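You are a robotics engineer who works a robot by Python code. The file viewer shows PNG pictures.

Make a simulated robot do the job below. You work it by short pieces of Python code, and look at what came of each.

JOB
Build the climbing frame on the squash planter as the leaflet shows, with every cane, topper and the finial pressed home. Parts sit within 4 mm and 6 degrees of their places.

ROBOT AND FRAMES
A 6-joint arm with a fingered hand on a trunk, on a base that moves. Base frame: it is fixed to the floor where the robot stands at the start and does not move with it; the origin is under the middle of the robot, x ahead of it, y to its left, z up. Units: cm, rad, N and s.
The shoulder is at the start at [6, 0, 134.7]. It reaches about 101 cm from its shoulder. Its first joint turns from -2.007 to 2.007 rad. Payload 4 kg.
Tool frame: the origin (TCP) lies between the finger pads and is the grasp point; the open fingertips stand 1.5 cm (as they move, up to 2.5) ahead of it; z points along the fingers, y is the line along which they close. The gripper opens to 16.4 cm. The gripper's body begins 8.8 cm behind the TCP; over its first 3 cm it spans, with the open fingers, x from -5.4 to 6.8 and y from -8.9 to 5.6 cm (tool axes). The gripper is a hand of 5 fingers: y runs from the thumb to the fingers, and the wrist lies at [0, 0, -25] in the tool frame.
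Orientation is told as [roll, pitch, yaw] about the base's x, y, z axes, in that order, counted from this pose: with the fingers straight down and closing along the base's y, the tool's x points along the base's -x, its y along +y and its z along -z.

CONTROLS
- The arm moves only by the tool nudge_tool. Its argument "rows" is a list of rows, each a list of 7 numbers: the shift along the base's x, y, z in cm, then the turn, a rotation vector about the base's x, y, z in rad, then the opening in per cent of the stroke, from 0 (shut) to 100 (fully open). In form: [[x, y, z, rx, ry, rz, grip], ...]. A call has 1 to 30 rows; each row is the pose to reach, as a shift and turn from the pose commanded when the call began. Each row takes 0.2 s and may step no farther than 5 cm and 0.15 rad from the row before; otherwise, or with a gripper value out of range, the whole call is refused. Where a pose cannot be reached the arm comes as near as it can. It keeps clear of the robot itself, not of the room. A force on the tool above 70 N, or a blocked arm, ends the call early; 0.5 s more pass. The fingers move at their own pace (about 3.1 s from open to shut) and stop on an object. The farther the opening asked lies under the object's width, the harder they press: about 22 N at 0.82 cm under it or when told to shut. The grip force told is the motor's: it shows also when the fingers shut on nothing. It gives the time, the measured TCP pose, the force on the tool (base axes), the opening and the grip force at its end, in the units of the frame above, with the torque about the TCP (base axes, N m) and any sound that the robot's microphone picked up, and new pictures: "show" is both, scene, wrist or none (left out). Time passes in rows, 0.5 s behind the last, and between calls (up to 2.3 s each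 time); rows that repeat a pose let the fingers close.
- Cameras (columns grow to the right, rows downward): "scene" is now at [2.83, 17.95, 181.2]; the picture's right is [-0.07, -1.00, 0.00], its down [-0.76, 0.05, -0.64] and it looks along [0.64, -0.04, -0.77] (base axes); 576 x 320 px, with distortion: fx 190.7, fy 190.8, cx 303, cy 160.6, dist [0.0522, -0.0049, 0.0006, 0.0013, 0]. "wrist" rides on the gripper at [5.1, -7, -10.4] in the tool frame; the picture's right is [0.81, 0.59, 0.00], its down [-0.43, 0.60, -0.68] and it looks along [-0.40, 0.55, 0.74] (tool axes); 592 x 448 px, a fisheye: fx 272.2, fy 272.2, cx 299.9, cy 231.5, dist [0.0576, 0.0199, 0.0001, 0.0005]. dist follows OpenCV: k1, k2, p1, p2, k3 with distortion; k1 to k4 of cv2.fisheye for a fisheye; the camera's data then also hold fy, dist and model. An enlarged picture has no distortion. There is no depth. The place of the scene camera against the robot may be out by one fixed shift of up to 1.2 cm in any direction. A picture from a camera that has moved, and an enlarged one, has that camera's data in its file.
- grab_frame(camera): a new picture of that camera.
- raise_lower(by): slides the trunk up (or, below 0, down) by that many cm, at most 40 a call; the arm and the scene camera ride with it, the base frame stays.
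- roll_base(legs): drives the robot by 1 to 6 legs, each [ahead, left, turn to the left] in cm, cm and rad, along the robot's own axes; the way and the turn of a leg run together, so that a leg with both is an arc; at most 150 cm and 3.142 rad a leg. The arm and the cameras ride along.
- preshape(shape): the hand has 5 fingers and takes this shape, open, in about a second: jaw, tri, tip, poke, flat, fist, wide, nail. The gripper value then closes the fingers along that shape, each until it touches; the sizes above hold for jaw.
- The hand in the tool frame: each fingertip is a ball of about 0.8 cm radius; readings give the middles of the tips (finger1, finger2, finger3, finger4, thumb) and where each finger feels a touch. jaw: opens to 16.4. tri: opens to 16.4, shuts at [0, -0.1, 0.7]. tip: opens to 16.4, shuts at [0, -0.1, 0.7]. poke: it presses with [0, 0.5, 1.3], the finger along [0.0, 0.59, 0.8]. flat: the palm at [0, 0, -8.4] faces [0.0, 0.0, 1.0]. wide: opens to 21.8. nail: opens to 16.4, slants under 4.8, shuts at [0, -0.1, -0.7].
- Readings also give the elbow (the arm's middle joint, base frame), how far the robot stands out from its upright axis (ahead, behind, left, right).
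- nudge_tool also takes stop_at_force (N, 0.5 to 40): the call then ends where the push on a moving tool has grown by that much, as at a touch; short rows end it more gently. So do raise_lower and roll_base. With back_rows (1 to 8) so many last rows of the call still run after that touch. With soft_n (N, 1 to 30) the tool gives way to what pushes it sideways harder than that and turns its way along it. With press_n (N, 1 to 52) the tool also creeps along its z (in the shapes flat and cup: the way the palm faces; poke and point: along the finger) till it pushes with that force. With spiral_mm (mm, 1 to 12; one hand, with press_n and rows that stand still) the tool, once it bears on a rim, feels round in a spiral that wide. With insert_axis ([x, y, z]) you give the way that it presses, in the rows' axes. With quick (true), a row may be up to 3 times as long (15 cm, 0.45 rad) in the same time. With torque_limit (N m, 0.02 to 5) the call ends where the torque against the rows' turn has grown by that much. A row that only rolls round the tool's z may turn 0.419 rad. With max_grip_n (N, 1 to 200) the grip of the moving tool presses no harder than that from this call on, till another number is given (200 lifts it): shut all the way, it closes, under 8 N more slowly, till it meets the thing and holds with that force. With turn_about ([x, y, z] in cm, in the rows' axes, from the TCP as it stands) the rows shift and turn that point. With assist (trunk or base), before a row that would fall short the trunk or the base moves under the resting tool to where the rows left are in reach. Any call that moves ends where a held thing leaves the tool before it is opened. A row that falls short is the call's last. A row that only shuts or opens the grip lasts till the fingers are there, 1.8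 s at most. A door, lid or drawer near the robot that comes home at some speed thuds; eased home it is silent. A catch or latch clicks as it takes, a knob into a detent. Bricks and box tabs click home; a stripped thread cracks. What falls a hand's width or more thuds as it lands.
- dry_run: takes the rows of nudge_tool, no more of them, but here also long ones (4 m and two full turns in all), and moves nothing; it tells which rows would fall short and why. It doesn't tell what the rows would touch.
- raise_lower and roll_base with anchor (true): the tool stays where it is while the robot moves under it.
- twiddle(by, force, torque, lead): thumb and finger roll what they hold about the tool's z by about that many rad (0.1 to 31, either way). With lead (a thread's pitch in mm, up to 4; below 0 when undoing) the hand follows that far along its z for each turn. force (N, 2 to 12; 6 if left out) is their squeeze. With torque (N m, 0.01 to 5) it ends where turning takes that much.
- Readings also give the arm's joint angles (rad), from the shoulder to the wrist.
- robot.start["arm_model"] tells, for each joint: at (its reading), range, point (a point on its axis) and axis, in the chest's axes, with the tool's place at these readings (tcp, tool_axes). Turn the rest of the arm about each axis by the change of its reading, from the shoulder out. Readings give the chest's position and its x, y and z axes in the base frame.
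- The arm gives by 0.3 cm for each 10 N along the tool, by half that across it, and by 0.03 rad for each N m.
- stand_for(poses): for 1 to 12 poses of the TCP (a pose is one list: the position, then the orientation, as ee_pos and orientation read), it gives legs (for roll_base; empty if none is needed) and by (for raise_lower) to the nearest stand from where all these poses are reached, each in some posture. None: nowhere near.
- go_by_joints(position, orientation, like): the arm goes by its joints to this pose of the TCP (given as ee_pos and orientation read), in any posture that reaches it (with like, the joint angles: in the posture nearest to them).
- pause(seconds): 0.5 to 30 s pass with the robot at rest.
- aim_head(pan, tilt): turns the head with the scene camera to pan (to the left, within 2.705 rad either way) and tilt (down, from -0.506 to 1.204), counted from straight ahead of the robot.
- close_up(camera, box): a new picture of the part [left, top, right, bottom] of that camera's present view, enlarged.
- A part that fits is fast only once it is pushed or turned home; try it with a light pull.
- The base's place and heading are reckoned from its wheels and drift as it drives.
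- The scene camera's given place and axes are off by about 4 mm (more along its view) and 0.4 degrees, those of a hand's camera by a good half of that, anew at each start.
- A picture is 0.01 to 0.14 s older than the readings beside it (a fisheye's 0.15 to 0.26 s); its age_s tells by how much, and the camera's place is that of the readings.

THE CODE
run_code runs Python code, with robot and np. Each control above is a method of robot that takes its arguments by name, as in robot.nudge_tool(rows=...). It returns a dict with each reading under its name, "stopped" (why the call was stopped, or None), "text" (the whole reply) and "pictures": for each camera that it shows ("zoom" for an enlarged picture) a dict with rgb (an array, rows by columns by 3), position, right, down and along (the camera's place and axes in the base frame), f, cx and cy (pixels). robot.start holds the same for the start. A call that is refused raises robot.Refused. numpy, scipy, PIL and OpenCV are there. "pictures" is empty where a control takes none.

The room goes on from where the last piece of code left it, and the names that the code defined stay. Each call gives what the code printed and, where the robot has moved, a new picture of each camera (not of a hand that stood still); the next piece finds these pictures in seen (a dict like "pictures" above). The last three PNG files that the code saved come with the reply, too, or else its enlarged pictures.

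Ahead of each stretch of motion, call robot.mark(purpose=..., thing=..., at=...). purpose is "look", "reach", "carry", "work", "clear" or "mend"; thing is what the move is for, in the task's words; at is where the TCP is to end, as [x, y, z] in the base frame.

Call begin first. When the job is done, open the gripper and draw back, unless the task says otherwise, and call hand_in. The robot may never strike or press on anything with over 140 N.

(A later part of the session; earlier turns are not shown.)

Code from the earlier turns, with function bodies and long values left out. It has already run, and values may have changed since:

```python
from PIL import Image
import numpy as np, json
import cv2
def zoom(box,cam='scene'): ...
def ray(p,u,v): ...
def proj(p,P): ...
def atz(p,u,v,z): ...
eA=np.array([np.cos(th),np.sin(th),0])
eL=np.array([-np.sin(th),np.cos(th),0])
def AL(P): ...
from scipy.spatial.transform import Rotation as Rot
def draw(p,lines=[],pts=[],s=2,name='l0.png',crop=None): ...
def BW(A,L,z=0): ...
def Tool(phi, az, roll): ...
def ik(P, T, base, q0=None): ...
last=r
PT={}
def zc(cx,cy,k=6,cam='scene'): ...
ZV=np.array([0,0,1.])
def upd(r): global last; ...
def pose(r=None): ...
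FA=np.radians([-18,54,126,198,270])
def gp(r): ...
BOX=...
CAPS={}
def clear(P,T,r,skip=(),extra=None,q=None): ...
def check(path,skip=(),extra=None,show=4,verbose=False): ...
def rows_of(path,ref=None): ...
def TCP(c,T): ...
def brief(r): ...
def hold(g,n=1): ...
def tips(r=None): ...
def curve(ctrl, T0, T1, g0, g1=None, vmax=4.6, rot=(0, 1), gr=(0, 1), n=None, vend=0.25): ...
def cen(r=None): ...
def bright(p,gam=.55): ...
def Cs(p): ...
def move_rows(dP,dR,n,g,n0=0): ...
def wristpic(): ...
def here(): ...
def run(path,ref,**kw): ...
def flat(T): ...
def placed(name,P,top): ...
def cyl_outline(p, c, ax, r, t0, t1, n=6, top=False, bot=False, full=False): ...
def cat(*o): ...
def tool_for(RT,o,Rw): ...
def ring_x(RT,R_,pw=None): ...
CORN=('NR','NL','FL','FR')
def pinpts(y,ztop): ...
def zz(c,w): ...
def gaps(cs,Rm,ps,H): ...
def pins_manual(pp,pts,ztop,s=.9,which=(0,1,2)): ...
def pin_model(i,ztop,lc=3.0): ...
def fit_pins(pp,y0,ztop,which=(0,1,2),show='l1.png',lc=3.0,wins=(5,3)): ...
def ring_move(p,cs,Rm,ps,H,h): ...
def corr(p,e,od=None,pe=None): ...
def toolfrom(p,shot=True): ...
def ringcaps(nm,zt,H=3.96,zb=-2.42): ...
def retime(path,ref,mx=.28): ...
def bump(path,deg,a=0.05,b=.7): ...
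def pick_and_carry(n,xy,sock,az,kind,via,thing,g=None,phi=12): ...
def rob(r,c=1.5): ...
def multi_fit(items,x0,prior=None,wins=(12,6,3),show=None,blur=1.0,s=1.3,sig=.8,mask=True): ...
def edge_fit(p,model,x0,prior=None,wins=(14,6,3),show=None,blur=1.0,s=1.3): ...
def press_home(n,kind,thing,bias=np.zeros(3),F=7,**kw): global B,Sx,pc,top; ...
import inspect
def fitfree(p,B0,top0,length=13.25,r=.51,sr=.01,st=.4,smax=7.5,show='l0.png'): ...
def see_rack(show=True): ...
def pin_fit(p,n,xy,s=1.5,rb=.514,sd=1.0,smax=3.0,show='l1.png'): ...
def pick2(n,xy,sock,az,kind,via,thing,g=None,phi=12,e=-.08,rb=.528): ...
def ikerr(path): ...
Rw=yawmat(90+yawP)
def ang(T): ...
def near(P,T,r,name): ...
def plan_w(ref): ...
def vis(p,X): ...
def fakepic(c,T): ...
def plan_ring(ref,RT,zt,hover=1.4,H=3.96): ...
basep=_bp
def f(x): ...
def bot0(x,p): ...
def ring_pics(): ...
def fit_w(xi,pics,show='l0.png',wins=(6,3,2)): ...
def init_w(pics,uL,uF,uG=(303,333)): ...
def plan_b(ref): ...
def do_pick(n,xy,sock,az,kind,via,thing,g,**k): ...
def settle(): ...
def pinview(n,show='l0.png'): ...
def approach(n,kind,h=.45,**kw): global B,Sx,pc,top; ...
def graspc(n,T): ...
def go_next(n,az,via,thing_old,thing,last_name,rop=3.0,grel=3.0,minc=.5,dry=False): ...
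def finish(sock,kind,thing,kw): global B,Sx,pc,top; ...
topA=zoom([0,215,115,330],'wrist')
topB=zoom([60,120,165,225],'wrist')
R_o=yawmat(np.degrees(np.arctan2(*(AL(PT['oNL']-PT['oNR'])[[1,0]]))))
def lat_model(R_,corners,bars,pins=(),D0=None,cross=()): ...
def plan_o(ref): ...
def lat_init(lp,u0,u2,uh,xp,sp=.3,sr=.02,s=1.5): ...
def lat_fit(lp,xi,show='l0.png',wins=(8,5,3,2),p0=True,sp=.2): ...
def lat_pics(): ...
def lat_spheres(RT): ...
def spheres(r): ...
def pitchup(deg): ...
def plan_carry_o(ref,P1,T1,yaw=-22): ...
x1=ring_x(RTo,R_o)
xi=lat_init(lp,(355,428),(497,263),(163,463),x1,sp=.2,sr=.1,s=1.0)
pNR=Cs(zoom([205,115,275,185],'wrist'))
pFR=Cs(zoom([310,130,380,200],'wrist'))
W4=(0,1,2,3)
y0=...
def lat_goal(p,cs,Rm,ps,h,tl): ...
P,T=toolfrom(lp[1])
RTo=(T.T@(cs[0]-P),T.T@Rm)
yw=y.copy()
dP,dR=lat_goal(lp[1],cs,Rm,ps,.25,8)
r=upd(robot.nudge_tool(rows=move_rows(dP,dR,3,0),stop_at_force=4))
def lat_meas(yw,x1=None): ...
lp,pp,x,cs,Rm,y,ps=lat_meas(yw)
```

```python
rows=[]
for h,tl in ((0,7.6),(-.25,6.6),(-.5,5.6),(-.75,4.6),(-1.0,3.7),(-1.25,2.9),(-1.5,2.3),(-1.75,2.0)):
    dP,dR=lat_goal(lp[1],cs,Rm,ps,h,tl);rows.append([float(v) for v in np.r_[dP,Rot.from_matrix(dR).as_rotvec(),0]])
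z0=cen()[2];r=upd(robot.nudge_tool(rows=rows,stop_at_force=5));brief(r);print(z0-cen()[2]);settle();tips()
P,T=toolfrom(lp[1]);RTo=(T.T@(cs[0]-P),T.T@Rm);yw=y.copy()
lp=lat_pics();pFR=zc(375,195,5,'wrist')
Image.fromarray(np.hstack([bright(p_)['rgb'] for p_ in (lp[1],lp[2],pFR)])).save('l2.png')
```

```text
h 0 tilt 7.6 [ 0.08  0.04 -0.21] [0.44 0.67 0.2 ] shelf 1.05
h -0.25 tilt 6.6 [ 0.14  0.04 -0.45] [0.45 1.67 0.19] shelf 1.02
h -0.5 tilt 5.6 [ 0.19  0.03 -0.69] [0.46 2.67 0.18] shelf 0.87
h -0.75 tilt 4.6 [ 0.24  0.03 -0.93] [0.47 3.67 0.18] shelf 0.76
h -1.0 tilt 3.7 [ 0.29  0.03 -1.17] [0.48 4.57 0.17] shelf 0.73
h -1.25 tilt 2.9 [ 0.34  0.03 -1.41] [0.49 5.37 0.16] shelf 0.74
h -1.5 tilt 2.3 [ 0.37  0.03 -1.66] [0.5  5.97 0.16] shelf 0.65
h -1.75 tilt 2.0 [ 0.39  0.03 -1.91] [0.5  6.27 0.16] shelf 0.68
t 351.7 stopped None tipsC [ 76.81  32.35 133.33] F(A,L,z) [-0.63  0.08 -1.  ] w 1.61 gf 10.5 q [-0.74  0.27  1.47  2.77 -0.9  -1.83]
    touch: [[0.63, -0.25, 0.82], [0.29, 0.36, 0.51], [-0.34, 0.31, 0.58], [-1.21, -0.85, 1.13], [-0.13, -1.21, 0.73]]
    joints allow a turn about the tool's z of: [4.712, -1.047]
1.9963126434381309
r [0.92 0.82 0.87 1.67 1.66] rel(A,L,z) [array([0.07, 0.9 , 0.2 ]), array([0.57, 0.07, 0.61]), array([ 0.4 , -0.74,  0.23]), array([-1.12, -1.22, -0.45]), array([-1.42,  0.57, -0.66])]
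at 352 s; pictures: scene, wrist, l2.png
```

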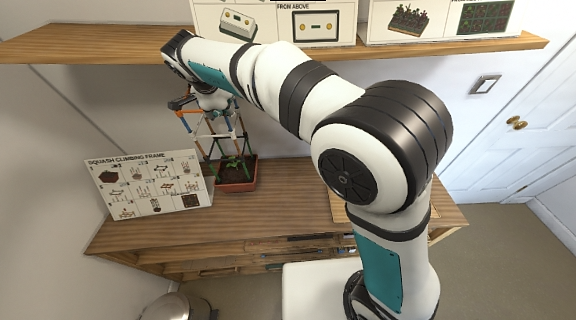

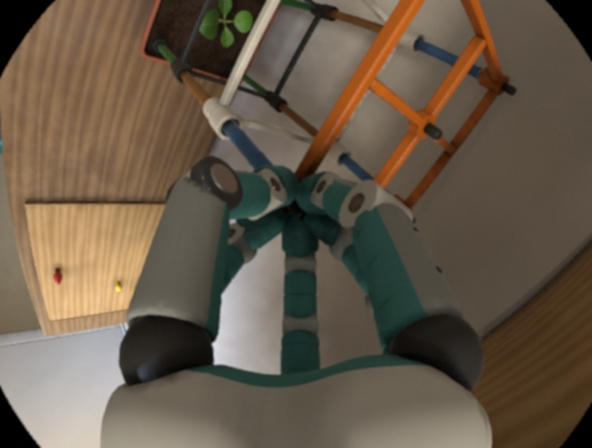

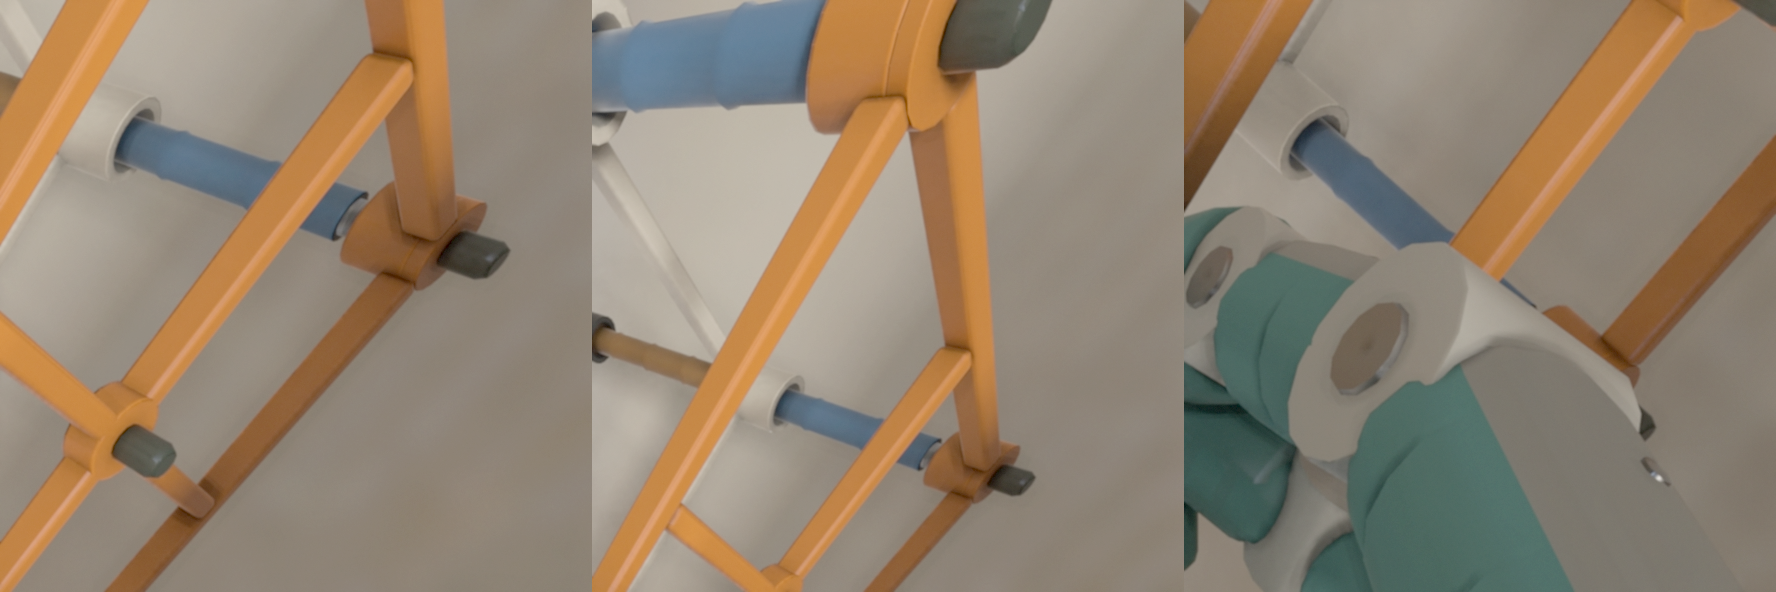

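```python
ref=here();robot.mark(purpose='clear',thing='orange lattice',at=(ref[0]-5*ref[1][:,2]).tolist())
r=upd(robot.nudge_tool(rows=hold(gp(2.5),1)));brief(r);settle()
lp=lat_pics();pFR=zc(375,195,5,'wrist');pNR=zc(275,190,5,'wrist')
Image.fromarray(np.hstack([bright(p_)['rgb'] for p_ in (lp[1],lp[2],pNR)])).save('l2.png')
```

```text
t 353.8 stopped None tipsC [ 76.81  32.34 133.38] F(A,L,z) [-0.29  1.02 -0.3 ] w 3.45 gf 0.0 q [-0.74  0.27  1.47  2.77 -0.9  -1.83]
    mean force: [0.04, -0.11, -0.11]
    joints allow a turn about the tool's z of: [4.712, -1.047]
at 354 s; pictures: scene, wrist, l2.png
```

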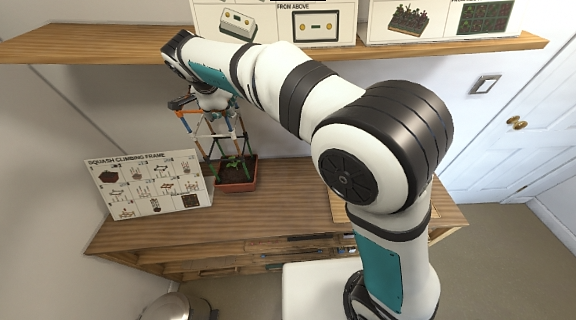

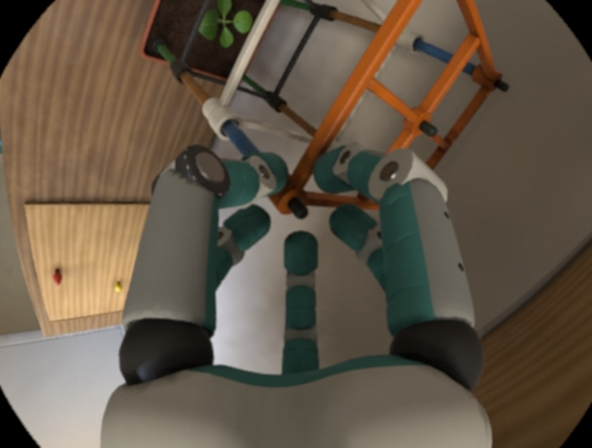

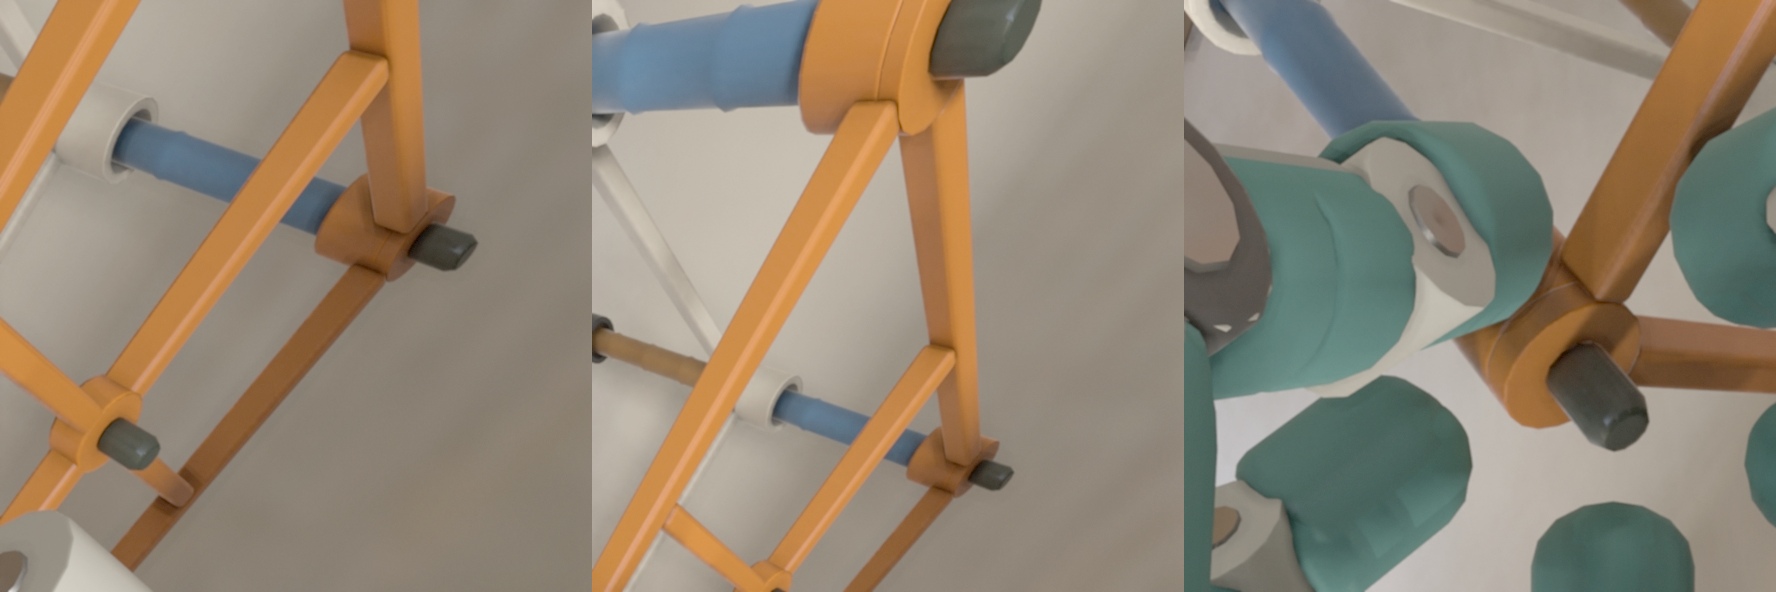

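```python
x1=np.r_[PT['NR'][:2],132.96,Rot.from_matrix(Rw@R_o.T).as_rotvec()]
xi=lat_init((pNR and Cs(pNR),lp[1],lp[2]),(443,428),(467,252),(148,453),x1,sp=.3,sr=.03,s=1.0)
xL,cs,Rm=lat_fit((Cs(pNR),lp[1],lp[2]),xi,show=None);print(AL(xL[:3]-x1[:3]))
def ball_outline(p,c,r,a0=-np.pi,a1=np.pi,n=40,ref=None):
    v=c-p['position'];D=np.linalg.norm(v);v=v/D;ref=ZV if ref is None else ref;e1=ref-v*(ref@v);e1/=np.linalg.norm(e1);e2=np.cross(v,e1)
    a=np.linspace(a0,a1,n);N=np.outer(np.cos(a),e1)+np.outer(np.sin(a),e2);k=r/D
    return c-v*r*k+N*r*np.sqrt(1-k*k),N
def top_model(i,lim=(-np.pi,np.pi)):
    def m(x,p):
        b=x[2*i:2*i+2];b=np.r_[b,x[4]]
        return cat(ball_outline(p,b+x[6]*ZV,x[5],*lim),cyl_outline(p,b,ZV,x[7],0,.75,n=4,bot=True))
    return m
qa,qb=Cs(topA),Cs(topB)
c2_=atz(qa,345,295,84.94);c3_=atz(qb,410,333,84.94);print(AL(c2_-PT['y2']),AL(c3_-PT['y3']))
x0t=np.r_[c2_[:2],c3_[:2],82.75,1.2,2.19,.8]
xt,e,n=multi_fit([(qa,top_model(0)),(qb,top_model(1,(.9,2*np.pi-.9)))],x0t,lambda y:np.r_[(y[4]-82.75)/.05,(y[5:]-x0t[5:])/.2],show='l0.png',wins=(24,14,6,3,2),s=1.0,mask=False)
print(AL(np.r_[xt[:2],0]),AL(np.r_[xt[2:4],0]),xt[4:],e,n)
```

```text
[-0.3 -0.4  0.7  0.7 -0.1  0.2 -0.8 -0.1  0.   0.2 -0.2 -0.2]
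corners [array([ 76.78,  32.37, 132.77]), array([ 76.93,  46.75, 132.74]), array([ 91.31,  46.59, 132.71]), array([ 91.16,  32.21, 132.74])] yaw 89.39 tilt 0.15
res 0.23 167 post top from centre [-0.04 -0.01 -0.66]
[ 0.02  0.03 -0.19]
[-0.16  0.21 -0.  ] [-0.26  0.18 -0.01]
[ 85.28 -44.79   0.  ] [ 90.09 -44.54   0.  ] [82.76  1.23  2.08  0.85] 0.2420276390285624 116
at 354 s; pictures: l0.png
```

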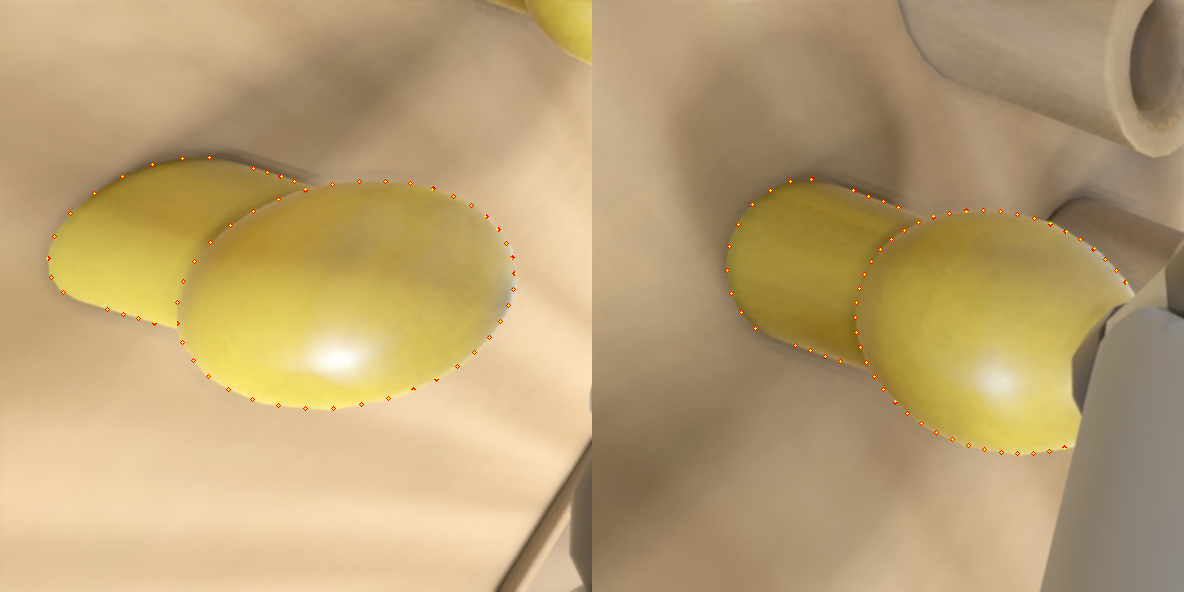

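```python
TB=dict(R=1.23,h=2.08,rn=.85);ZT=82.76;ZL=132.85
for i,n in enumerate(CORN): PT['O'+n]=np.r_[cs[i][:2],ZL]
PT['OC']=np.r_[np.mean(cs,0)[:2],ZL];placed('bNR',PT['WNR'],132.3)
for i,n in enumerate(CORN):
    a=PT['O'+n];b=PT['O'+CORN[(i+1)%4]]
    CAPS['Ls'+n]=(a-1.3*ZV,a-.75*ZV,.95);CAPS['Lp'+n]=(a,a+.75*ZV,.38);CAPS['Lb%d'%i]=(a-.45*ZV,b-.45*ZV,.42)
    CAPS['Lc%d'%i]=((a+b)/2-.45*ZV,PT['OC']-.45*ZV,.42)
CAPS['LpC']=(PT['OC'],PT['OC']+.75*ZV,.38)
for n in ('y1','y2','y3','y4'): PT[n][2]=ZT+TB['h'];CAPS[n]=(np.r_[PT[n][:2],83.5],PT[n].copy(),1.23)
BOX['bench']=([50,-70,0],[100,110,82.76])
def top_grasp(b,T,dl=1.17,a=.3): return b+dl*ZV+a*flat(T)
TY=Tool(21,-12,54);cg=top_grasp(PT['y1'],TY)
print(sorted([(round(float(v),2),k) for k,v in clear(TCP(cg,TY),TY,3.15,('y1',)).items()])[:4])
for n,az in (('FL',14),('FR',12)):
  for ph,h in ((21,0),(19,.8),(16,1.6),(15,1.9)):
    T=Tool(ph,az,54);c=PT['O'+n]+(2.08+1.17+h)*ZV+.3*flat(T);s=ik(TCP(c,T),T,basep())
    print(n,ph,h,np.round(s[0],2),sorted([(round(float(v),2),k) for k,v in clear(TCP(c,T),T,2.5,(),None,s[0]).items()])[:3])
hovY=cg-6.5*flat(TY)+2.2*ZV
def plan_y1(ref):
    P,T=ref;c0=P+.7*T[:,2];h0=flat(T)
    return retime(bump(curve([c0,c0-2.6*h0+2.4*ZV,c0+BW(-5,-6,3),BW(74,10,127),BW(79,-14,108),hovY-2*flat(TY)+7*ZV,hovY],T,TY,gp(2.5),gp(3.15),rot=(.04,.9),gr=(.2,.8),vend=.25),-14,a=.05,b=.65),ref)
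ref=here();path=plan_y1(ref);Q=check(path,verbose=True,show=6)
```

```text
[(0.02, 'bench'), (3.11, 'fin'), (4.48, 'y2'), (7.03, 'y4')]
FL 21 0 [-0.81  0.7   1.07  1.95 -0.57 -1.16] [(0.42, 'LpFL'), (0.54, 'Lb2'), (0.79, 'shelf')]
FL 19 0.8 [-0.81  0.69  1.09  1.87 -0.56 -1.09] [(0.82, 'LpFL'), (0.88, 'shelf'), (1.32, 'Lb2')]
FL 16 1.6 [-0.82  0.68  1.12  1.75 -0.55 -0.97] [(0.84, 'shelf'), (1.39, 'LpFL'), (2.09, 'Lb2')]
FL 15 1.9 [-0.82  0.67  1.12  1.7  -0.55 -0.93] [(0.74, 'shelf'), (1.63, 'LpFL'), (2.35, 'Lb1')]
FR 21 0 [-0.65  0.4   1.52  1.68 -0.41 -0.89] [(0.42, 'LpFR'), (0.69, 'Lb2'), (0.81, 'LsFR')]
FR 19 0.8 [-0.65  0.4   1.53  1.58 -0.41 -0.8 ] [(0.82, 'LpFR'), (0.96, 'shelf'), (1.4, 'Lb2')]
FR 16 1.6 [-0.65  0.39  1.56  1.42 -0.43 -0.65] [(0.84, 'shelf'), (1.39, 'LpFR'), (2.13, 'Lb2')]
FR 15 1.9 [-0.65  0.39  1.56  1.38 -0.44 -0.61] [(0.74, 'shelf'), (1.63, 'LpFR'), (2.4, 'Lb3')]
0 [ 75.14  31.81 135.13] [-0.75  0.24  1.49  2.77 -0.91 -1.83] 0.0
1 [ 73.38  30.27 136.38] [-0.75  0.17  1.55  2.76 -0.93 -1.81] 0.0
2 [ 72.13  27.03 136.44] [-0.74  0.08  1.66  2.73 -0.91 -1.76] 0.0
3 [ 72.02  22.91 134.8 ] [-0.69  0.01  1.79  2.66 -0.85 -1.69] 0.0
4 [ 72.36  19.   132.72] [-0.65 -0.03  1.89  2.58 -0.79 -1.59] 0.0
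5 [ 72.88  15.22 130.44] [-0.6  -0.05  1.99  2.48 -0.73 -1.47] 0.0
6 [ 73.46  11.55 128.  ] [-0.55 -0.06  2.08  2.36 -0.66 -1.34] 0.0
7 [ 74.08   7.94 125.45] [-0.49 -0.06  2.17  2.22 -0.58 -1.2 ] 0.0
8 [ 74.73   4.39 122.82] [-0.42 -0.05  2.25  2.01 -0.49 -1.02] 0.0
9 [ 75.07   2.63 121.47] [-0.37 -0.04  2.29  1.87 -0.44 -0.91] 0.0
10 [ 75.41   0.87 120.12] [-0.33 -0.02  2.32  1.69 -0.4  -0.75] 0.0
11 [ 75.75  -0.87 118.75] [-0.28 -0.    2.35  1.46 -0.36 -0.56] 0.0
12 [ 76.1   -2.61 117.37] [-0.23  0.02  2.38  1.19 -0.34 -0.32] 0.0
13 [ 76.27  -3.79 116.47] [-0.19  0.04  2.4   0.99 -0.34 -0.15] 0.0
14 [ 76.44  -4.97 115.56] [-0.15  0.07  2.41  0.79 -0.35  0.01] 0.0
15 [ 76.62  -6.15 114.66] [-0.11  0.09  2.43  0.62 -0.37  0.16] 0.0
16 [ 76.74  -7.96 113.34] [-0.05  0.13  2.44  0.39 -0.42  0.34] 0.0
17 [ 76.87  -9.77 112.02] [ 0.01  0.18  2.45  0.22 -0.49  0.47] 0.0
18 [ 76.83 -13.47 109.47] [ 0.12  0.27  2.46 -0.01 -0.63  0.6 ] 0.0
19 [ 76.49 -17.21 107.04] [ 0.23  0.38  2.45 -0.13 -0.76  0.65] 0.0
20 [ 75.84 -20.99 104.75] [ 0.33  0.48  2.43 -0.21 -0.88  0.66] 0.0
21 [ 74.88 -24.79 102.6 ] [ 0.44  0.58  2.4  -0.29 -0.98  0.67] 0.0
22 [ 73.72 -28.57 100.51] [ 0.55  0.67  2.36 -0.38 -1.07  0.66] 0.0
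23 [ 72.71 -32.19  98.1 ] [ 0.65  0.77  2.3  -0.46 -1.13  0.66] 0.0
24 [ 72.02 -35.49  95.17] [ 0.73  0.88  2.22 -0.53 -1.16  0.65] 0.0
25 [ 71.9  -37.56  92.35] [ 0.78  0.97  2.13 -0.58 -1.17  0.65] 0.0
26 [ 72.18 -38.49  90.  ] [ 0.79  1.04  2.07 -0.59 -1.18  0.65] 0.0
27 [ 72.54 -38.72  88.46] [ 0.79  1.09  2.03 -0.58 -1.18  0.64] 0.0
rows 28 max dq 0.27 ik err 0.0 min|q5| 0.34 q end [ 0.79  1.09  2.03 -0.58 -1.18  0.64] clear [('fin', (1.0, 27)), ('shelf', (1.2, 0)), ('LpNR', (1.3, 0)), ('Lb0', (1.6, 0)), ('LsNR', (1.7, 0)), ('Lb3', (2.1, 0))]
at 354 s; pictures: none, as the robot has not moved
```

```python
hovY=cg-5.3*flat(TY)+3.2*ZV
def final_path(ref,cg,g,n=5):
    P,T=ref;c0=P+.7*T[:,2];f=flat(T)
    return curve([c0,cg-2.8*f+.45*ZV,cg-1.2*f+.05*ZV,cg],T,T,g,n=n,vend=.2)
fp=final_path((TCP(hovY,TY),TY),cg,gp(3.15))
for P,T,g in fp: print(AL(P+.7*T[:,2]-cg),sorted([(round(float(v),2),k) for k,v in clear(P,T,3.15,()).items()])[:3])
ref=here();path=plan_y1(ref);Q=check(path,show=4)
if ikerr(path)<.02 and len(path)<=30:
    robot.mark(purpose='reach',thing='yellow topper',at=TCP(cg,TY).tolist())
    run(path,ref);settle()
    pw=wristpic();u=proj(Cs(pw),PT['y1']-.6*ZV);pY=zz(u,95);draw(bright(pY),[ball_outline(pY,PT['y1'],1.23)[0]],[PT['y1']],1.3,'l0.png')
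    z1=zc(215,118,3.6);draw(Cs(z1),[],[PT['O'+n]+1.08*ZV for n in CORN],1.7,'l1.png')
```

```text
[-4.6   0.98  2.55] [(1.77, 'fin'), (2.57, 'bench'), (3.7, 'y1')]
[-3.58  0.76  1.49] [(1.51, 'bench'), (1.66, 'fin'), (2.58, 'y1')]
[-2.09  0.44  0.3 ] [(0.32, 'bench'), (1.23, 'y1'), (2.43, 'fin')]
[-0.72  0.15  0.05] [(0.07, 'bench'), (0.21, 'y1'), (2.96, 'fin')]
[0. 0. 0.] [(-0.13, 'y1'), (0.02, 'bench'), (3.11, 'fin')]
rows 28 max dq 0.27 ik err 0.0 min|q5| 0.34 q end [ 0.77  1.06  2.02 -0.57 -1.15  0.66] clear [('shelf', (1.2, 0)), ('LpNR', (1.3, 0)), ('Lb0', (1.6, 0)), ('LsNR', (1.7, 0))]
t 361.0 stopped None tipsC [ 74.29 -39.01  89.11] F(A,L,z) [ 1.21 -0.02  0.4 ] w 4.6 gf 0.0 q [ 0.77  1.06  2.03 -0.57 -1.16  0.66]
    joints allow a turn about the tool's z of: [2.269, -3.665]
at 362 s; pictures: scene, wrist, l0.png, l1.png
```

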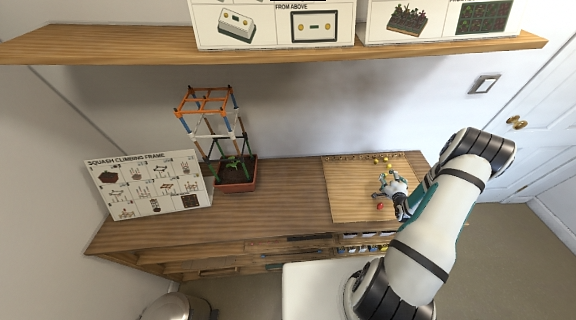

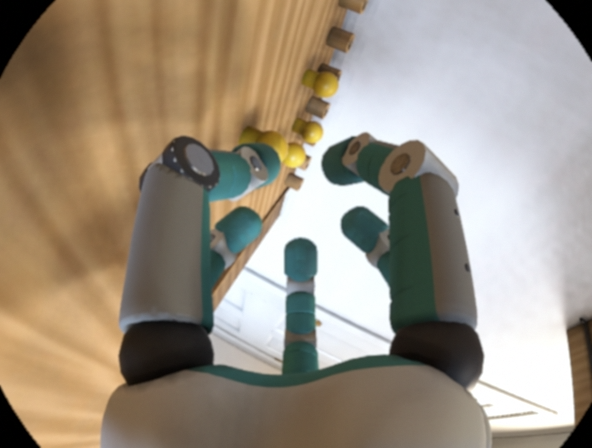

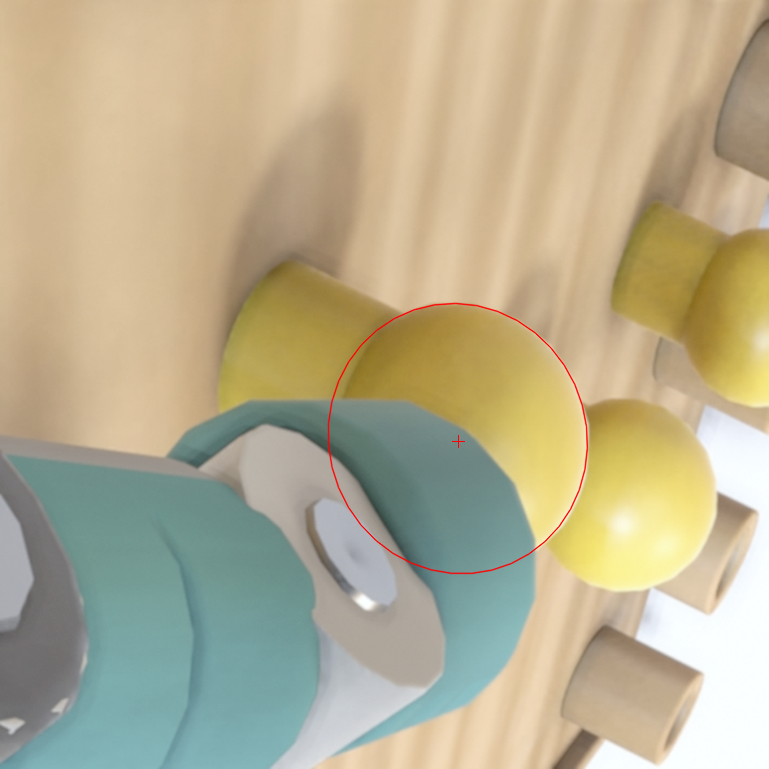

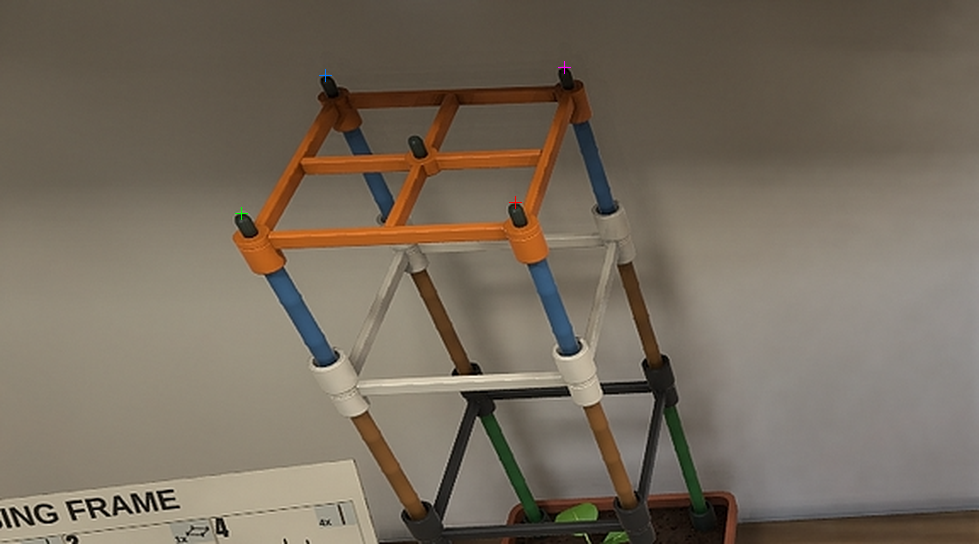

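```python
def colmask(p,kind):
    im=cv2.GaussianBlur(p['rgb'].astype(np.float32),(0,0),1.5);s_=im.sum(-1)+1;r_,g_,b_=[im[...,i]/s_ for i in range(3)]
    return {'y':((g_-b_)>.17)&((r_-g_)<.13)&((r_-g_)>-.02),'r':((r_-g_)>.22)&((g_-b_)<.08),'t':((g_-r_)>.04)&((b_-r_)>.02)}[kind]
def visible(p,X,N,kind,m=9):
    M=colmask(p,kind);Tm=colmask(p,'t');uv=proj(p,X);n2=proj(p,X+.01*N)-uv;n2/=np.linalg.norm(n2,axis=1)[:,None]
    def at(A,u): H,W=A.shape;return A[np.clip(u[:,1].round().astype(int),0,H-1),np.clip(u[:,0].round().astype(int),0,W-1)]
    return at(M,uv-m*n2)&at(M,uv-2*m*n2)&~at(Tm,uv+m*n2)&~at(M,uv+m*n2)
def topper_pts(p,c,up):
    a=ball_outline(p,c,TB['R'],n=72,ref=up);b=cyl_outline(p,c-TB['h']*up,up,TB['rn'],0,1.1,n=8,bot=True);return cat(a,b)
def fit_topper(pics,c0,up0=ZV,sz=.15,sxy=.3,sup=.005,show='l0.png',wins=(12,6,3,2),m=9):
    e1=np.cross(up0,eL);e1/=np.linalg.norm(e1);e2=np.cross(up0,e1);U_=lambda x:(lambda v:v/np.linalg.norm(v))(up0+x[3]*e1+x[4]*e2);x=np.r_[c0,0,0]
    for ws in (wins[:2],wins[2:]):
        ks=[visible(p,*topper_pts(p,x[:3],U_(x)),'y',m) for p in pics]
        items=[(p,(lambda k:lambda x,p:tuple(a[k] for a in topper_pts(p,x[:3],U_(x))))(k)) for p,k in zip(pics,ks) if k.any()]
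        x,e,n=multi_fit(items,x,lambda y:np.r_[(y[:2]-c0[:2])/sxy,(y[2]-c0[2])/sz,y[3:]/sup],show=show,wins=ws,s=1.2,mask=False);m=6
    print('topper seen - start',AL(x[:3]-c0),'up',AL(U_(x)),'res',round(e,2),n);return x[:3],U_(x)
cY,_=fit_topper([pY],PT['y1'])
```

```text
topper seen - start [-0.18  0.13  0.08] up [-0. -0.  1.] res 0.16 14
at 362 s; pictures: l0.png
```

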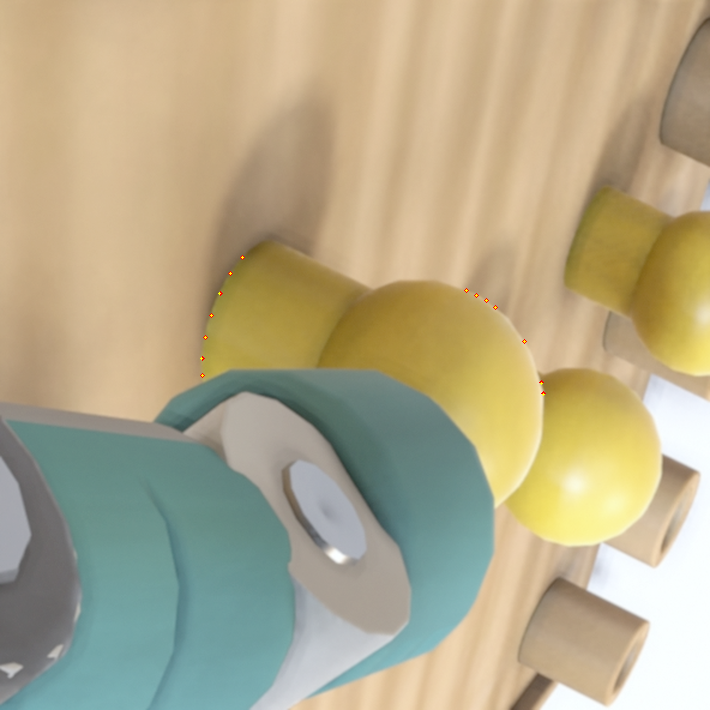

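```python
def colmask(p,kind):
    im=cv2.GaussianBlur(p['rgb'].astype(np.float32),(0,0),1.5);s_=im.sum(-1)+1;r_,g_,b_=[im[...,i]/s_ for i in range(3)]
    return {'y':((g_-b_)>.17)&((r_-g_)<.2)&((r_-g_)>-.04),'r':((r_-g_)>.2)&((g_-b_)<.1),'t':((g_-r_)>.04)&((b_-r_)>.02)}[kind]
def visible(p,X,N,kind,m=9):
    M=colmask(p,kind);Tm=colmask(p,'t');uv=proj(p,X);n2=proj(p,X+.01*N)-uv;n2/=np.linalg.norm(n2,axis=1)[:,None]
    def at(A,u): H,W=A.shape;return A[np.clip(u[:,1].round().astype(int),0,H-1),np.clip(u[:,0].round().astype(int),0,W-1)]
    return at(M,uv-m*n2)&at(M,uv-2*m*n2)&~at(Tm,uv+m*n2)
cY,_=fit_topper([pY],PT['y1'])
```

```text
topper seen - start [-0.18  0.12  0.08] up [0. 0. 1.] res 0.27 45
at 362 s; pictures: l0.png
```

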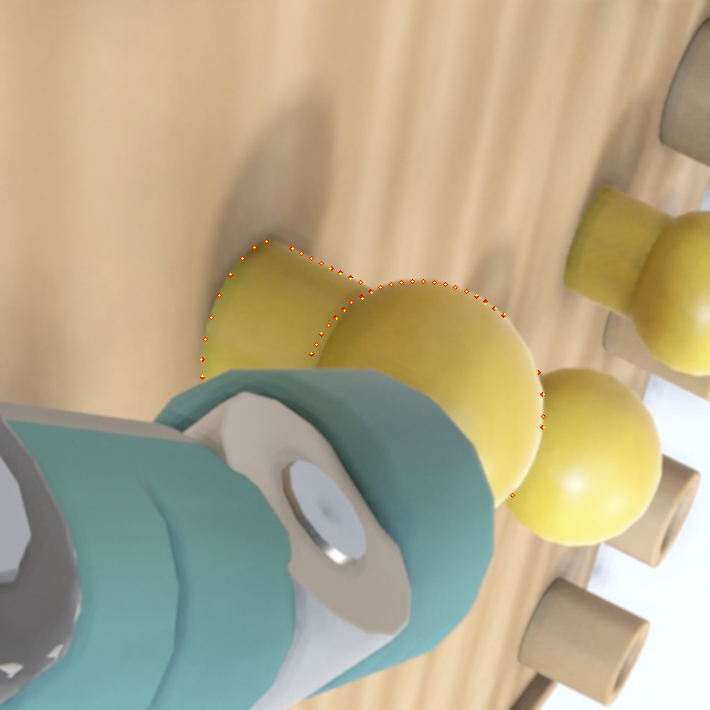

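```python
def to_topper(p,cY,short,dl=1.25,a=.3,ro=3.2):
    P,T=toolfrom(p);c=P+.7*T[:,2];d=top_grasp(cY,T,dl,a)-short*flat(T)-c;ref=here();c0=ref[0]+.7*ref[1][:,2];f=flat(T)
    path=curve([c0,c0+d-1.6*f+.35*ZV,c0+d],ref[1],ref[1],gp(ro),n=5,vend=.2);r=run(path,ref);settle();return r
def see_ball(c0,up0=ZV,**k):
    pw=wristpic();p=zz(proj(Cs(pw),c0-.3*ZV),100);c,up=fit_topper([p],c0,up0,**k);P,T=toolfrom(p);f=flat(T);v=c-P-.7*T[:,2]
    print('ball from centre fw,lf,up',np.round([v@f,v@np.cross(ZV,f),v[2]],2),'in tool',T.T@(c-P));return p,c,up
to_topper(pY,cY,1.0)
pY,cY2,_=see_ball(cY)
```

```text
t 363.0 stopped None tipsC [ 78.36 -39.85  86.6 ] F(A,L,z) [-5.29  0.53 10.6 ] w 4.77 gf 0.2 q [ 0.72  1.15  1.87 -0.54 -1.08  0.7 ]
    touch: [-, -, -, [-4.94, -2.02, -0.6], [-0.47, -6.91, -3.78]]
    joints allow a turn about the tool's z of: [2.269, -3.665]
topper seen - start [ 0.08 -0.06 -0.08] up [-0. -0.  1.] res 0.25 45
ball from centre fw,lf,up [ 0.86 -0.06 -1.68] in tool [-0.78 -0.96  2.13]
at 363 s; pictures: scene, wrist, l0.png
```

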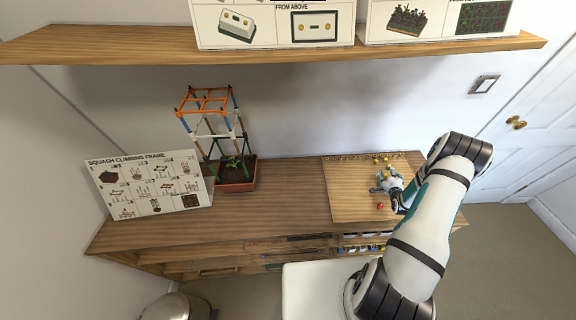

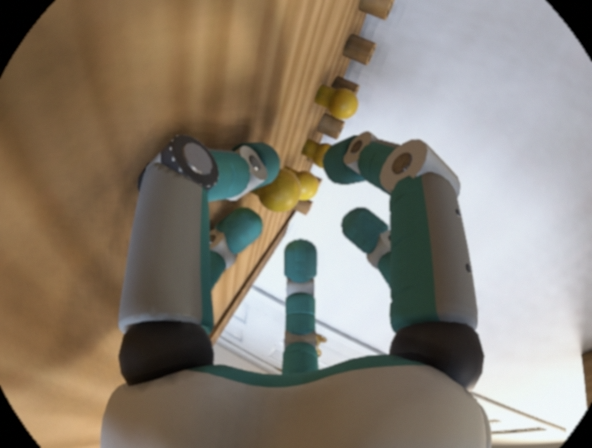

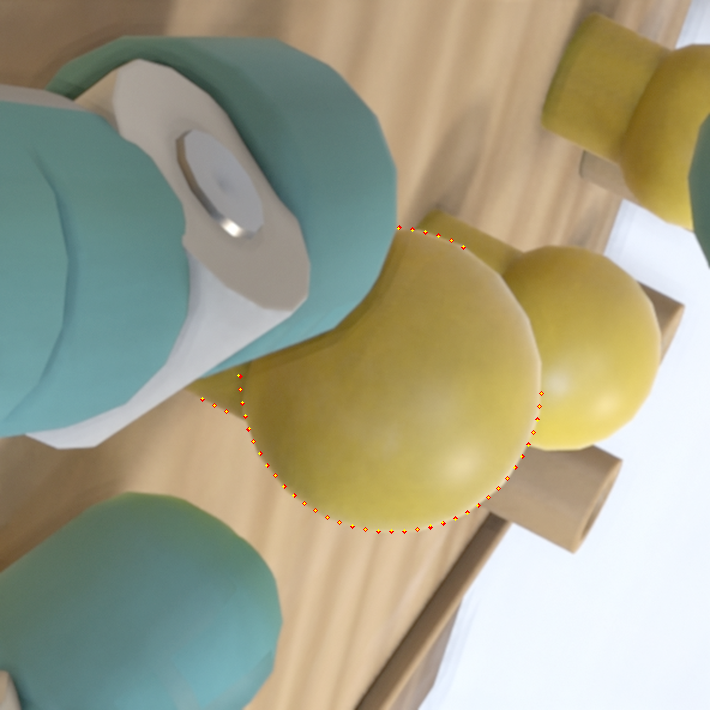

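```python
def on_side(p,u,w=.85):
    P,T=toolfrom(p);o,d=ray(Cs(p),*u);o=T.T@(o-P);d=T.T@d;X=o+d*(w-o[0])/d[0];return np.round([-X[1],X[2]],2)
pw=wristpic()
for nm,a,b in (('r3.2',(198,160),(257,165)),('r2.35',(209,167),(266,173)),('r1.6',(223,181),(275,185))):
    print(nm,'PIP',on_side(pw,a,1.0),'DIP',on_side(pw,b,.8))
print('knuckle',on_side(pw,(165,358),0.),last['fingertips'])
ps_=robot.grab_frame(camera='scene')['pictures']['scene'];P,T=toolfrom(pw);u=proj(Cs(ps_),P-7*T[:,2]);z=zc(u[0],u[1],6);q=Cs(z)
ch=[(3.2,.7),(4.65,-.92),(6.15,-4.14),(4.2,-9.3)];th=np.linspace(0,6.3,40)
L_=[np.array([P+T@np.array([r_*np.cos(a),r_*np.sin(a),z_]) for r_,z_ in ch]) for a in FA]+[np.array([P+T@np.array([5.6*np.cos(t),5.6*np.sin(t),z_]) for t in th]) for z_ in(-8.8,-13.5)]
draw(q,L_,[],3,'l0.png',crop=[450,150,1300,850])
q=Cs(pw);draw(bright(q),L_[:5],[],1.7,'l1.png')
```

```text
r3.2 PIP [ 6.14 -4.12] DIP [ 4.02 -1.14]
r2.35 PIP [ 5.76 -3.98] DIP [ 3.49 -1.03]
r1.6 PIP [ 5.19 -4.  ] DIP [ 2.89 -1.18]
knuckle [ 4.62 -8.74] [[3.04, -0.95, 0.74], [1.92, 2.58, 0.7], [-1.94, 2.56, 0.68], [-2.93, -0.88, 0.62], [0.05, -3.23, 0.61]]
at 363 s; pictures: l0.png, l1.png
```

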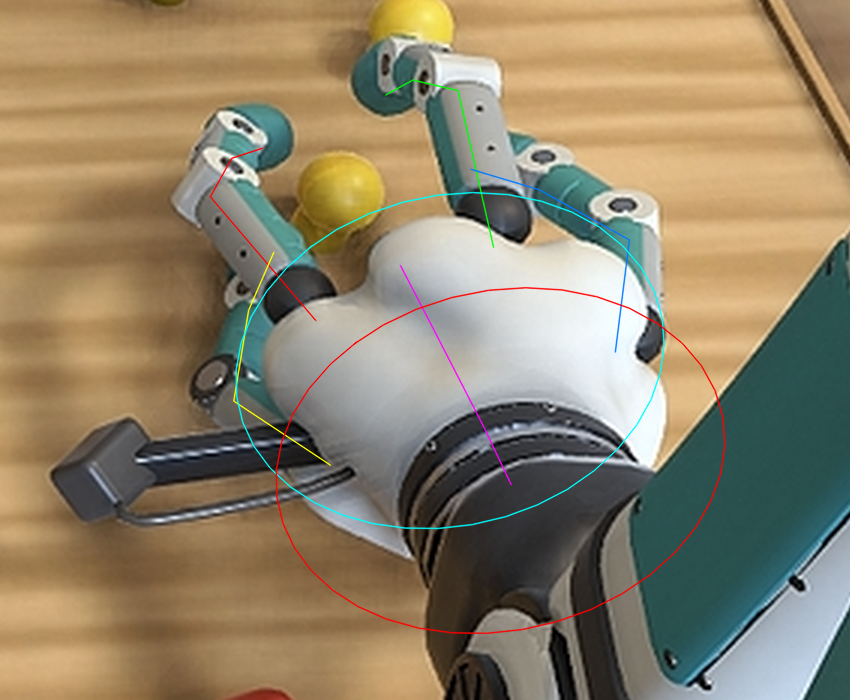

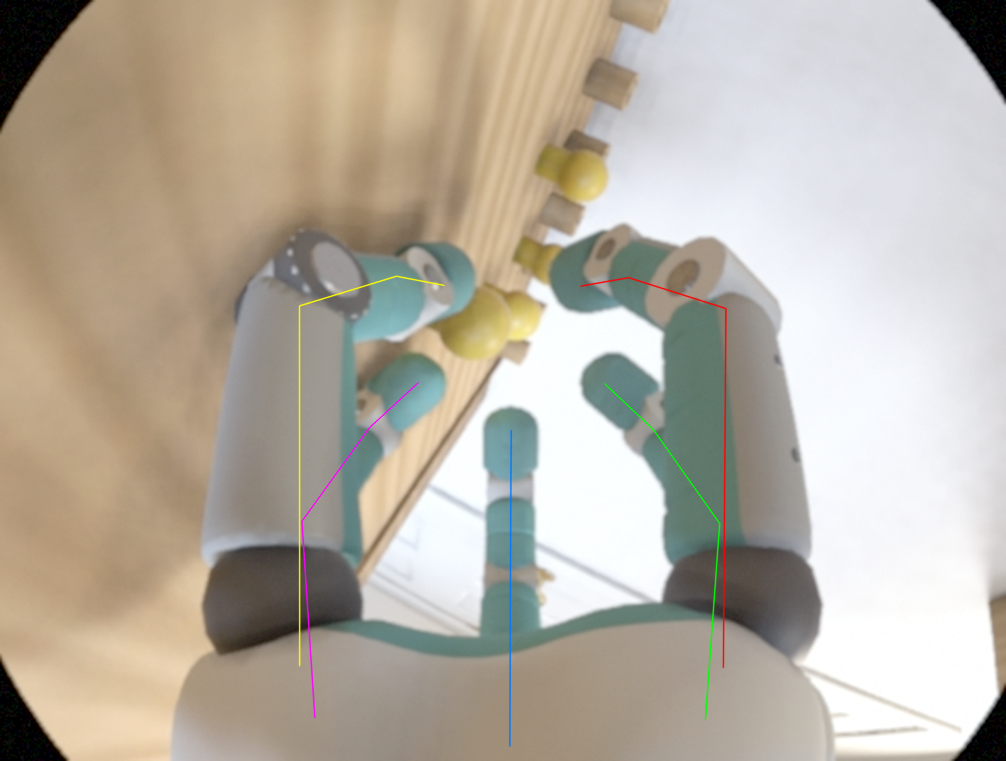

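```python
def spheres(r):
    rs=np.broadcast_to(np.array(r,float),(5,));S=[]
    for a,r in zip(FA,rs):
        u=np.array([np.cos(a),np.sin(a),0]);ch=np.array([(r,.7,.82),(r+1.4*min(1,(11-r)/7.8),-1.0,.9),(min(4.35+.57*r,8.6),-4.1,1.05),(4.6,-8.7,1.1),(4.2,-10.5,1.4)])
        for i in range(4):
            for t in (0,.5) if i!=2 else (0,.2,.4,.6,.8):
                v=ch[i]+(ch[i+1]-ch[i])*t;S.append(np.r_[u*v[0]+[0,0,v[1]],v[2]])
        S.append(np.r_[u*4.2+[0,0,-10.5],1.4])
    S+=[[0,0,-12,3.6],[0,0,-15,3.1],[0,0,-16.5,3.2],[0,0,-18,3.4],[0,0,-19.5,3.6],[0,0,-21,3.9],[0,0,-25,5.5],[5.1,-7,-10.9,2.0],[3.6,-5,-11.5,1.2]]
    return np.array(S)
def cyl_top(P,T):
    a=np.radians(np.arange(0,360,10.));X=P+np.array([[5.6*np.cos(t),5.6*np.sin(t),z] for t in a for z in np.linspace(-8.8,-13.5,6)])@T.T
    return np.hypot(np.maximum(0,75.0-X@eA),np.maximum(0,147.8-X[:,2])).min() if not ((X@eA>75)&(X[:,2]>147.8)).any() else 147.8-X[X@eA>75,2].max()
BOX['shelf']=([75.0,-61,147.8],[100,110,190])
def ball_pose(b,T,v,z=.55):
    up=ZV-T[:,2]*T[2,2];up/=np.linalg.norm(up);return b+v*up-z*T[:,2]
def rep(P,T,r,skip=(),k=3): return sorted([(round(float(v),2),n) for n,v in clear(P,T,r,skip).items()])[:k]
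for ph,v,r_ in ((25,2.1,3.6),(25,1.7,3.2),(25,1.5,2.8),(28,1.55,3.2)):
    T=Tool(ph,-12,54);P=ball_pose(PT['y1'],T,v);print(ph,v,r_,rep(P,T,r_,('y1',),2))
rc=[1.0,1.0,1.0,2.8,2.8]
for n,azs in (('FL',(0,6,12)),('FR',(-12,-6,0,8))):
  for az in azs:
    for ph,h in ((21,0),(19,.7),(17,1.45)):
        T=Tool(ph,az,54);P=ball_pose(PT['O'+n]+(2.08+h)*ZV,T,1.6);s=ik(P,T,basep())
        print(n,az,ph,h,len(s),rep(P,T,rc,('Lp'+n,)),'shelf',round(clear(P,T,rc)['shelf'],2),round(cyl_top(P,T),2))
```

```text
25 2.1 3.6 [(0.12, 'bench'), (4.04, 'y2')]
25 1.7 3.2 [(0.0, 'bench'), (4.03, 'y2')]
25 1.5 2.8 [(-0.01, 'bench'), (4.07, 'y2')]
28 1.55 3.2 [(-0.01, 'bench'), (3.9, 'y2')]
FL 0 21 0 2 [(0.5, 'Lc1'), (0.62, 'Lb2'), (0.94, 'LsFL')] shelf 0.97 1.13
FL 0 19 0.7 2 [(0.94, 'Lc1'), (1.04, 'shelf'), (1.24, 'Lb2')] shelf 1.04 0.8
FL 0 17 1.45 2 [(1.09, 'shelf'), (1.45, 'Lc1'), (1.89, 'Lb2')] shelf 1.09 0.44
FL 6 21 0 2 [(0.56, 'Lb2'), (0.71, 'Lc1'), (0.91, 'shelf')] shelf 0.91 1.13
FL 6 19 0.7 2 [(1.0, 'shelf'), (1.13, 'Lc1'), (1.16, 'Lb2')] shelf 1.0 0.8
FL 6 17 1.45 2 [(1.03, 'shelf'), (1.61, 'Lc1'), (1.83, 'Lb2')] shelf 1.03 0.44
FL 12 21 0 2 [(0.46, 'Lb2'), (0.71, 'shelf'), (0.94, 'LsFL')] shelf 0.71 1.13
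FL 12 19 0.7 2 [(0.87, 'shelf'), (1.09, 'Lb2'), (1.33, 'Lb1')] shelf 0.87 0.8
FL 12 17 1.45 2 [(0.89, 'shelf'), (1.72, 'Lb1'), (1.74, 'Lb2')] shelf 0.89 0.44
FR -12 21 0 2 [(0.48, 'Lb2'), (0.8, 'shelf'), (0.94, 'LsFR')] shelf 0.8 1.13
FR -12 19 0.7 2 [(0.94, 'shelf'), (1.1, 'Lb2'), (1.33, 'Lc3')] shelf 0.94 0.8
FR -12 17 1.45 2 [(0.96, 'shelf'), (1.77, 'Lb2'), (1.79, 'Lc3')] shelf 0.96 0.44
FR -6 21 0 2 [(0.58, 'Lb2'), (0.66, 'Lc3'), (0.94, 'LsFR')] shelf 1.0 1.13
FR -6 19 0.7 2 [(1.07, 'shelf'), (1.08, 'Lc3'), (1.17, 'Lb2')] shelf 1.07 0.8
FR -6 17 1.45 2 [(1.11, 'shelf'), (1.57, 'Lc3'), (1.84, 'Lb2')] shelf 1.11 0.44
FR 0 21 0 2 [(0.46, 'Lc3'), (0.62, 'Lb2'), (0.94, 'LsFR')] shelf 1.04 1.13
FR 0 19 0.7 2 [(0.92, 'Lc3'), (1.12, 'shelf'), (1.26, 'Lb2')] shelf 1.12 0.8
FR 0 17 1.45 2 [(1.17, 'shelf'), (1.41, 'Lc3'), (1.91, 'Lb2')] shelf 1.17 0.44
FR 8 21 0 2 [(0.25, 'Lc3'), (0.65, 'Lb2'), (0.94, 'LsFR')] shelf 0.95 1.13
FR 8 19 0.7 2 [(0.67, 'Lc3'), (1.03, 'shelf'), (1.33, 'Lb2')] shelf 1.03 0.8
FR 8 17 1.45 2 [(1.07, 'shelf'), (1.17, 'Lc3'), (2.01, 'Lb2')] shelf 1.07 0.44
at 363 s; pictures: none, as the robot has not moved
```

```python
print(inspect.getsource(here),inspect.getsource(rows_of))
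P,T=here();f=flat(T);cmd=(P+.16*f-.43*ZV,T)
TY=Tool(25,-12,54);PA=ball_pose(cY2+.05*ZV,TY,2.15);g=gp(3.6)
Tm=Tool(23.5,-12,54)
path=[(P+.55*ZV-.1*f,Tm,g),(P+.5*ZV-.1*f,TY,g),((P+.5*ZV+PA)/2,TY,g),(PA,TY,g)]
for p_ in path: print(AL(p_[0]),rep(p_[0],p_[1],3.6,(),2))
robot.mark(purpose='mend',thing='yellow topper',at=PA.tolist())
run(path,cmd);settle();brief(last)
pY,cY3,_=see_ball(cY2)
```

```text
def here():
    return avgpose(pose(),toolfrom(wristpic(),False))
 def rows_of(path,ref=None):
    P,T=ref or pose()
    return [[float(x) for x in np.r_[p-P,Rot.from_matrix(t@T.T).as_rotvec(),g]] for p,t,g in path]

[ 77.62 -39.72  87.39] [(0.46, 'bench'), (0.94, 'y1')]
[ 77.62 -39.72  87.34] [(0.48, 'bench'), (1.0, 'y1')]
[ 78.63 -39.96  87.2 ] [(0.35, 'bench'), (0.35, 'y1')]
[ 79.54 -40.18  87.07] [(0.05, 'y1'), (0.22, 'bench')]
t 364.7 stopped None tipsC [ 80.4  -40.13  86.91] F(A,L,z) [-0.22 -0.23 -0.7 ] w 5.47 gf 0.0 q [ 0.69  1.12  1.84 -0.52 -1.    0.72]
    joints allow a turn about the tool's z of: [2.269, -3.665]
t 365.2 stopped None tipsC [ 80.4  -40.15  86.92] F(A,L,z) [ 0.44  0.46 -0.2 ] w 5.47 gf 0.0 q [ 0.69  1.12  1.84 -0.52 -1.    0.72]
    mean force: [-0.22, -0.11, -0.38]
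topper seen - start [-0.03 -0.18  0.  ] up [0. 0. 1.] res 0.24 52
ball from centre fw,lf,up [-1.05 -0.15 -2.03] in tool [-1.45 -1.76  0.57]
at 365 s; pictures: scene, wrist, l0.png
```

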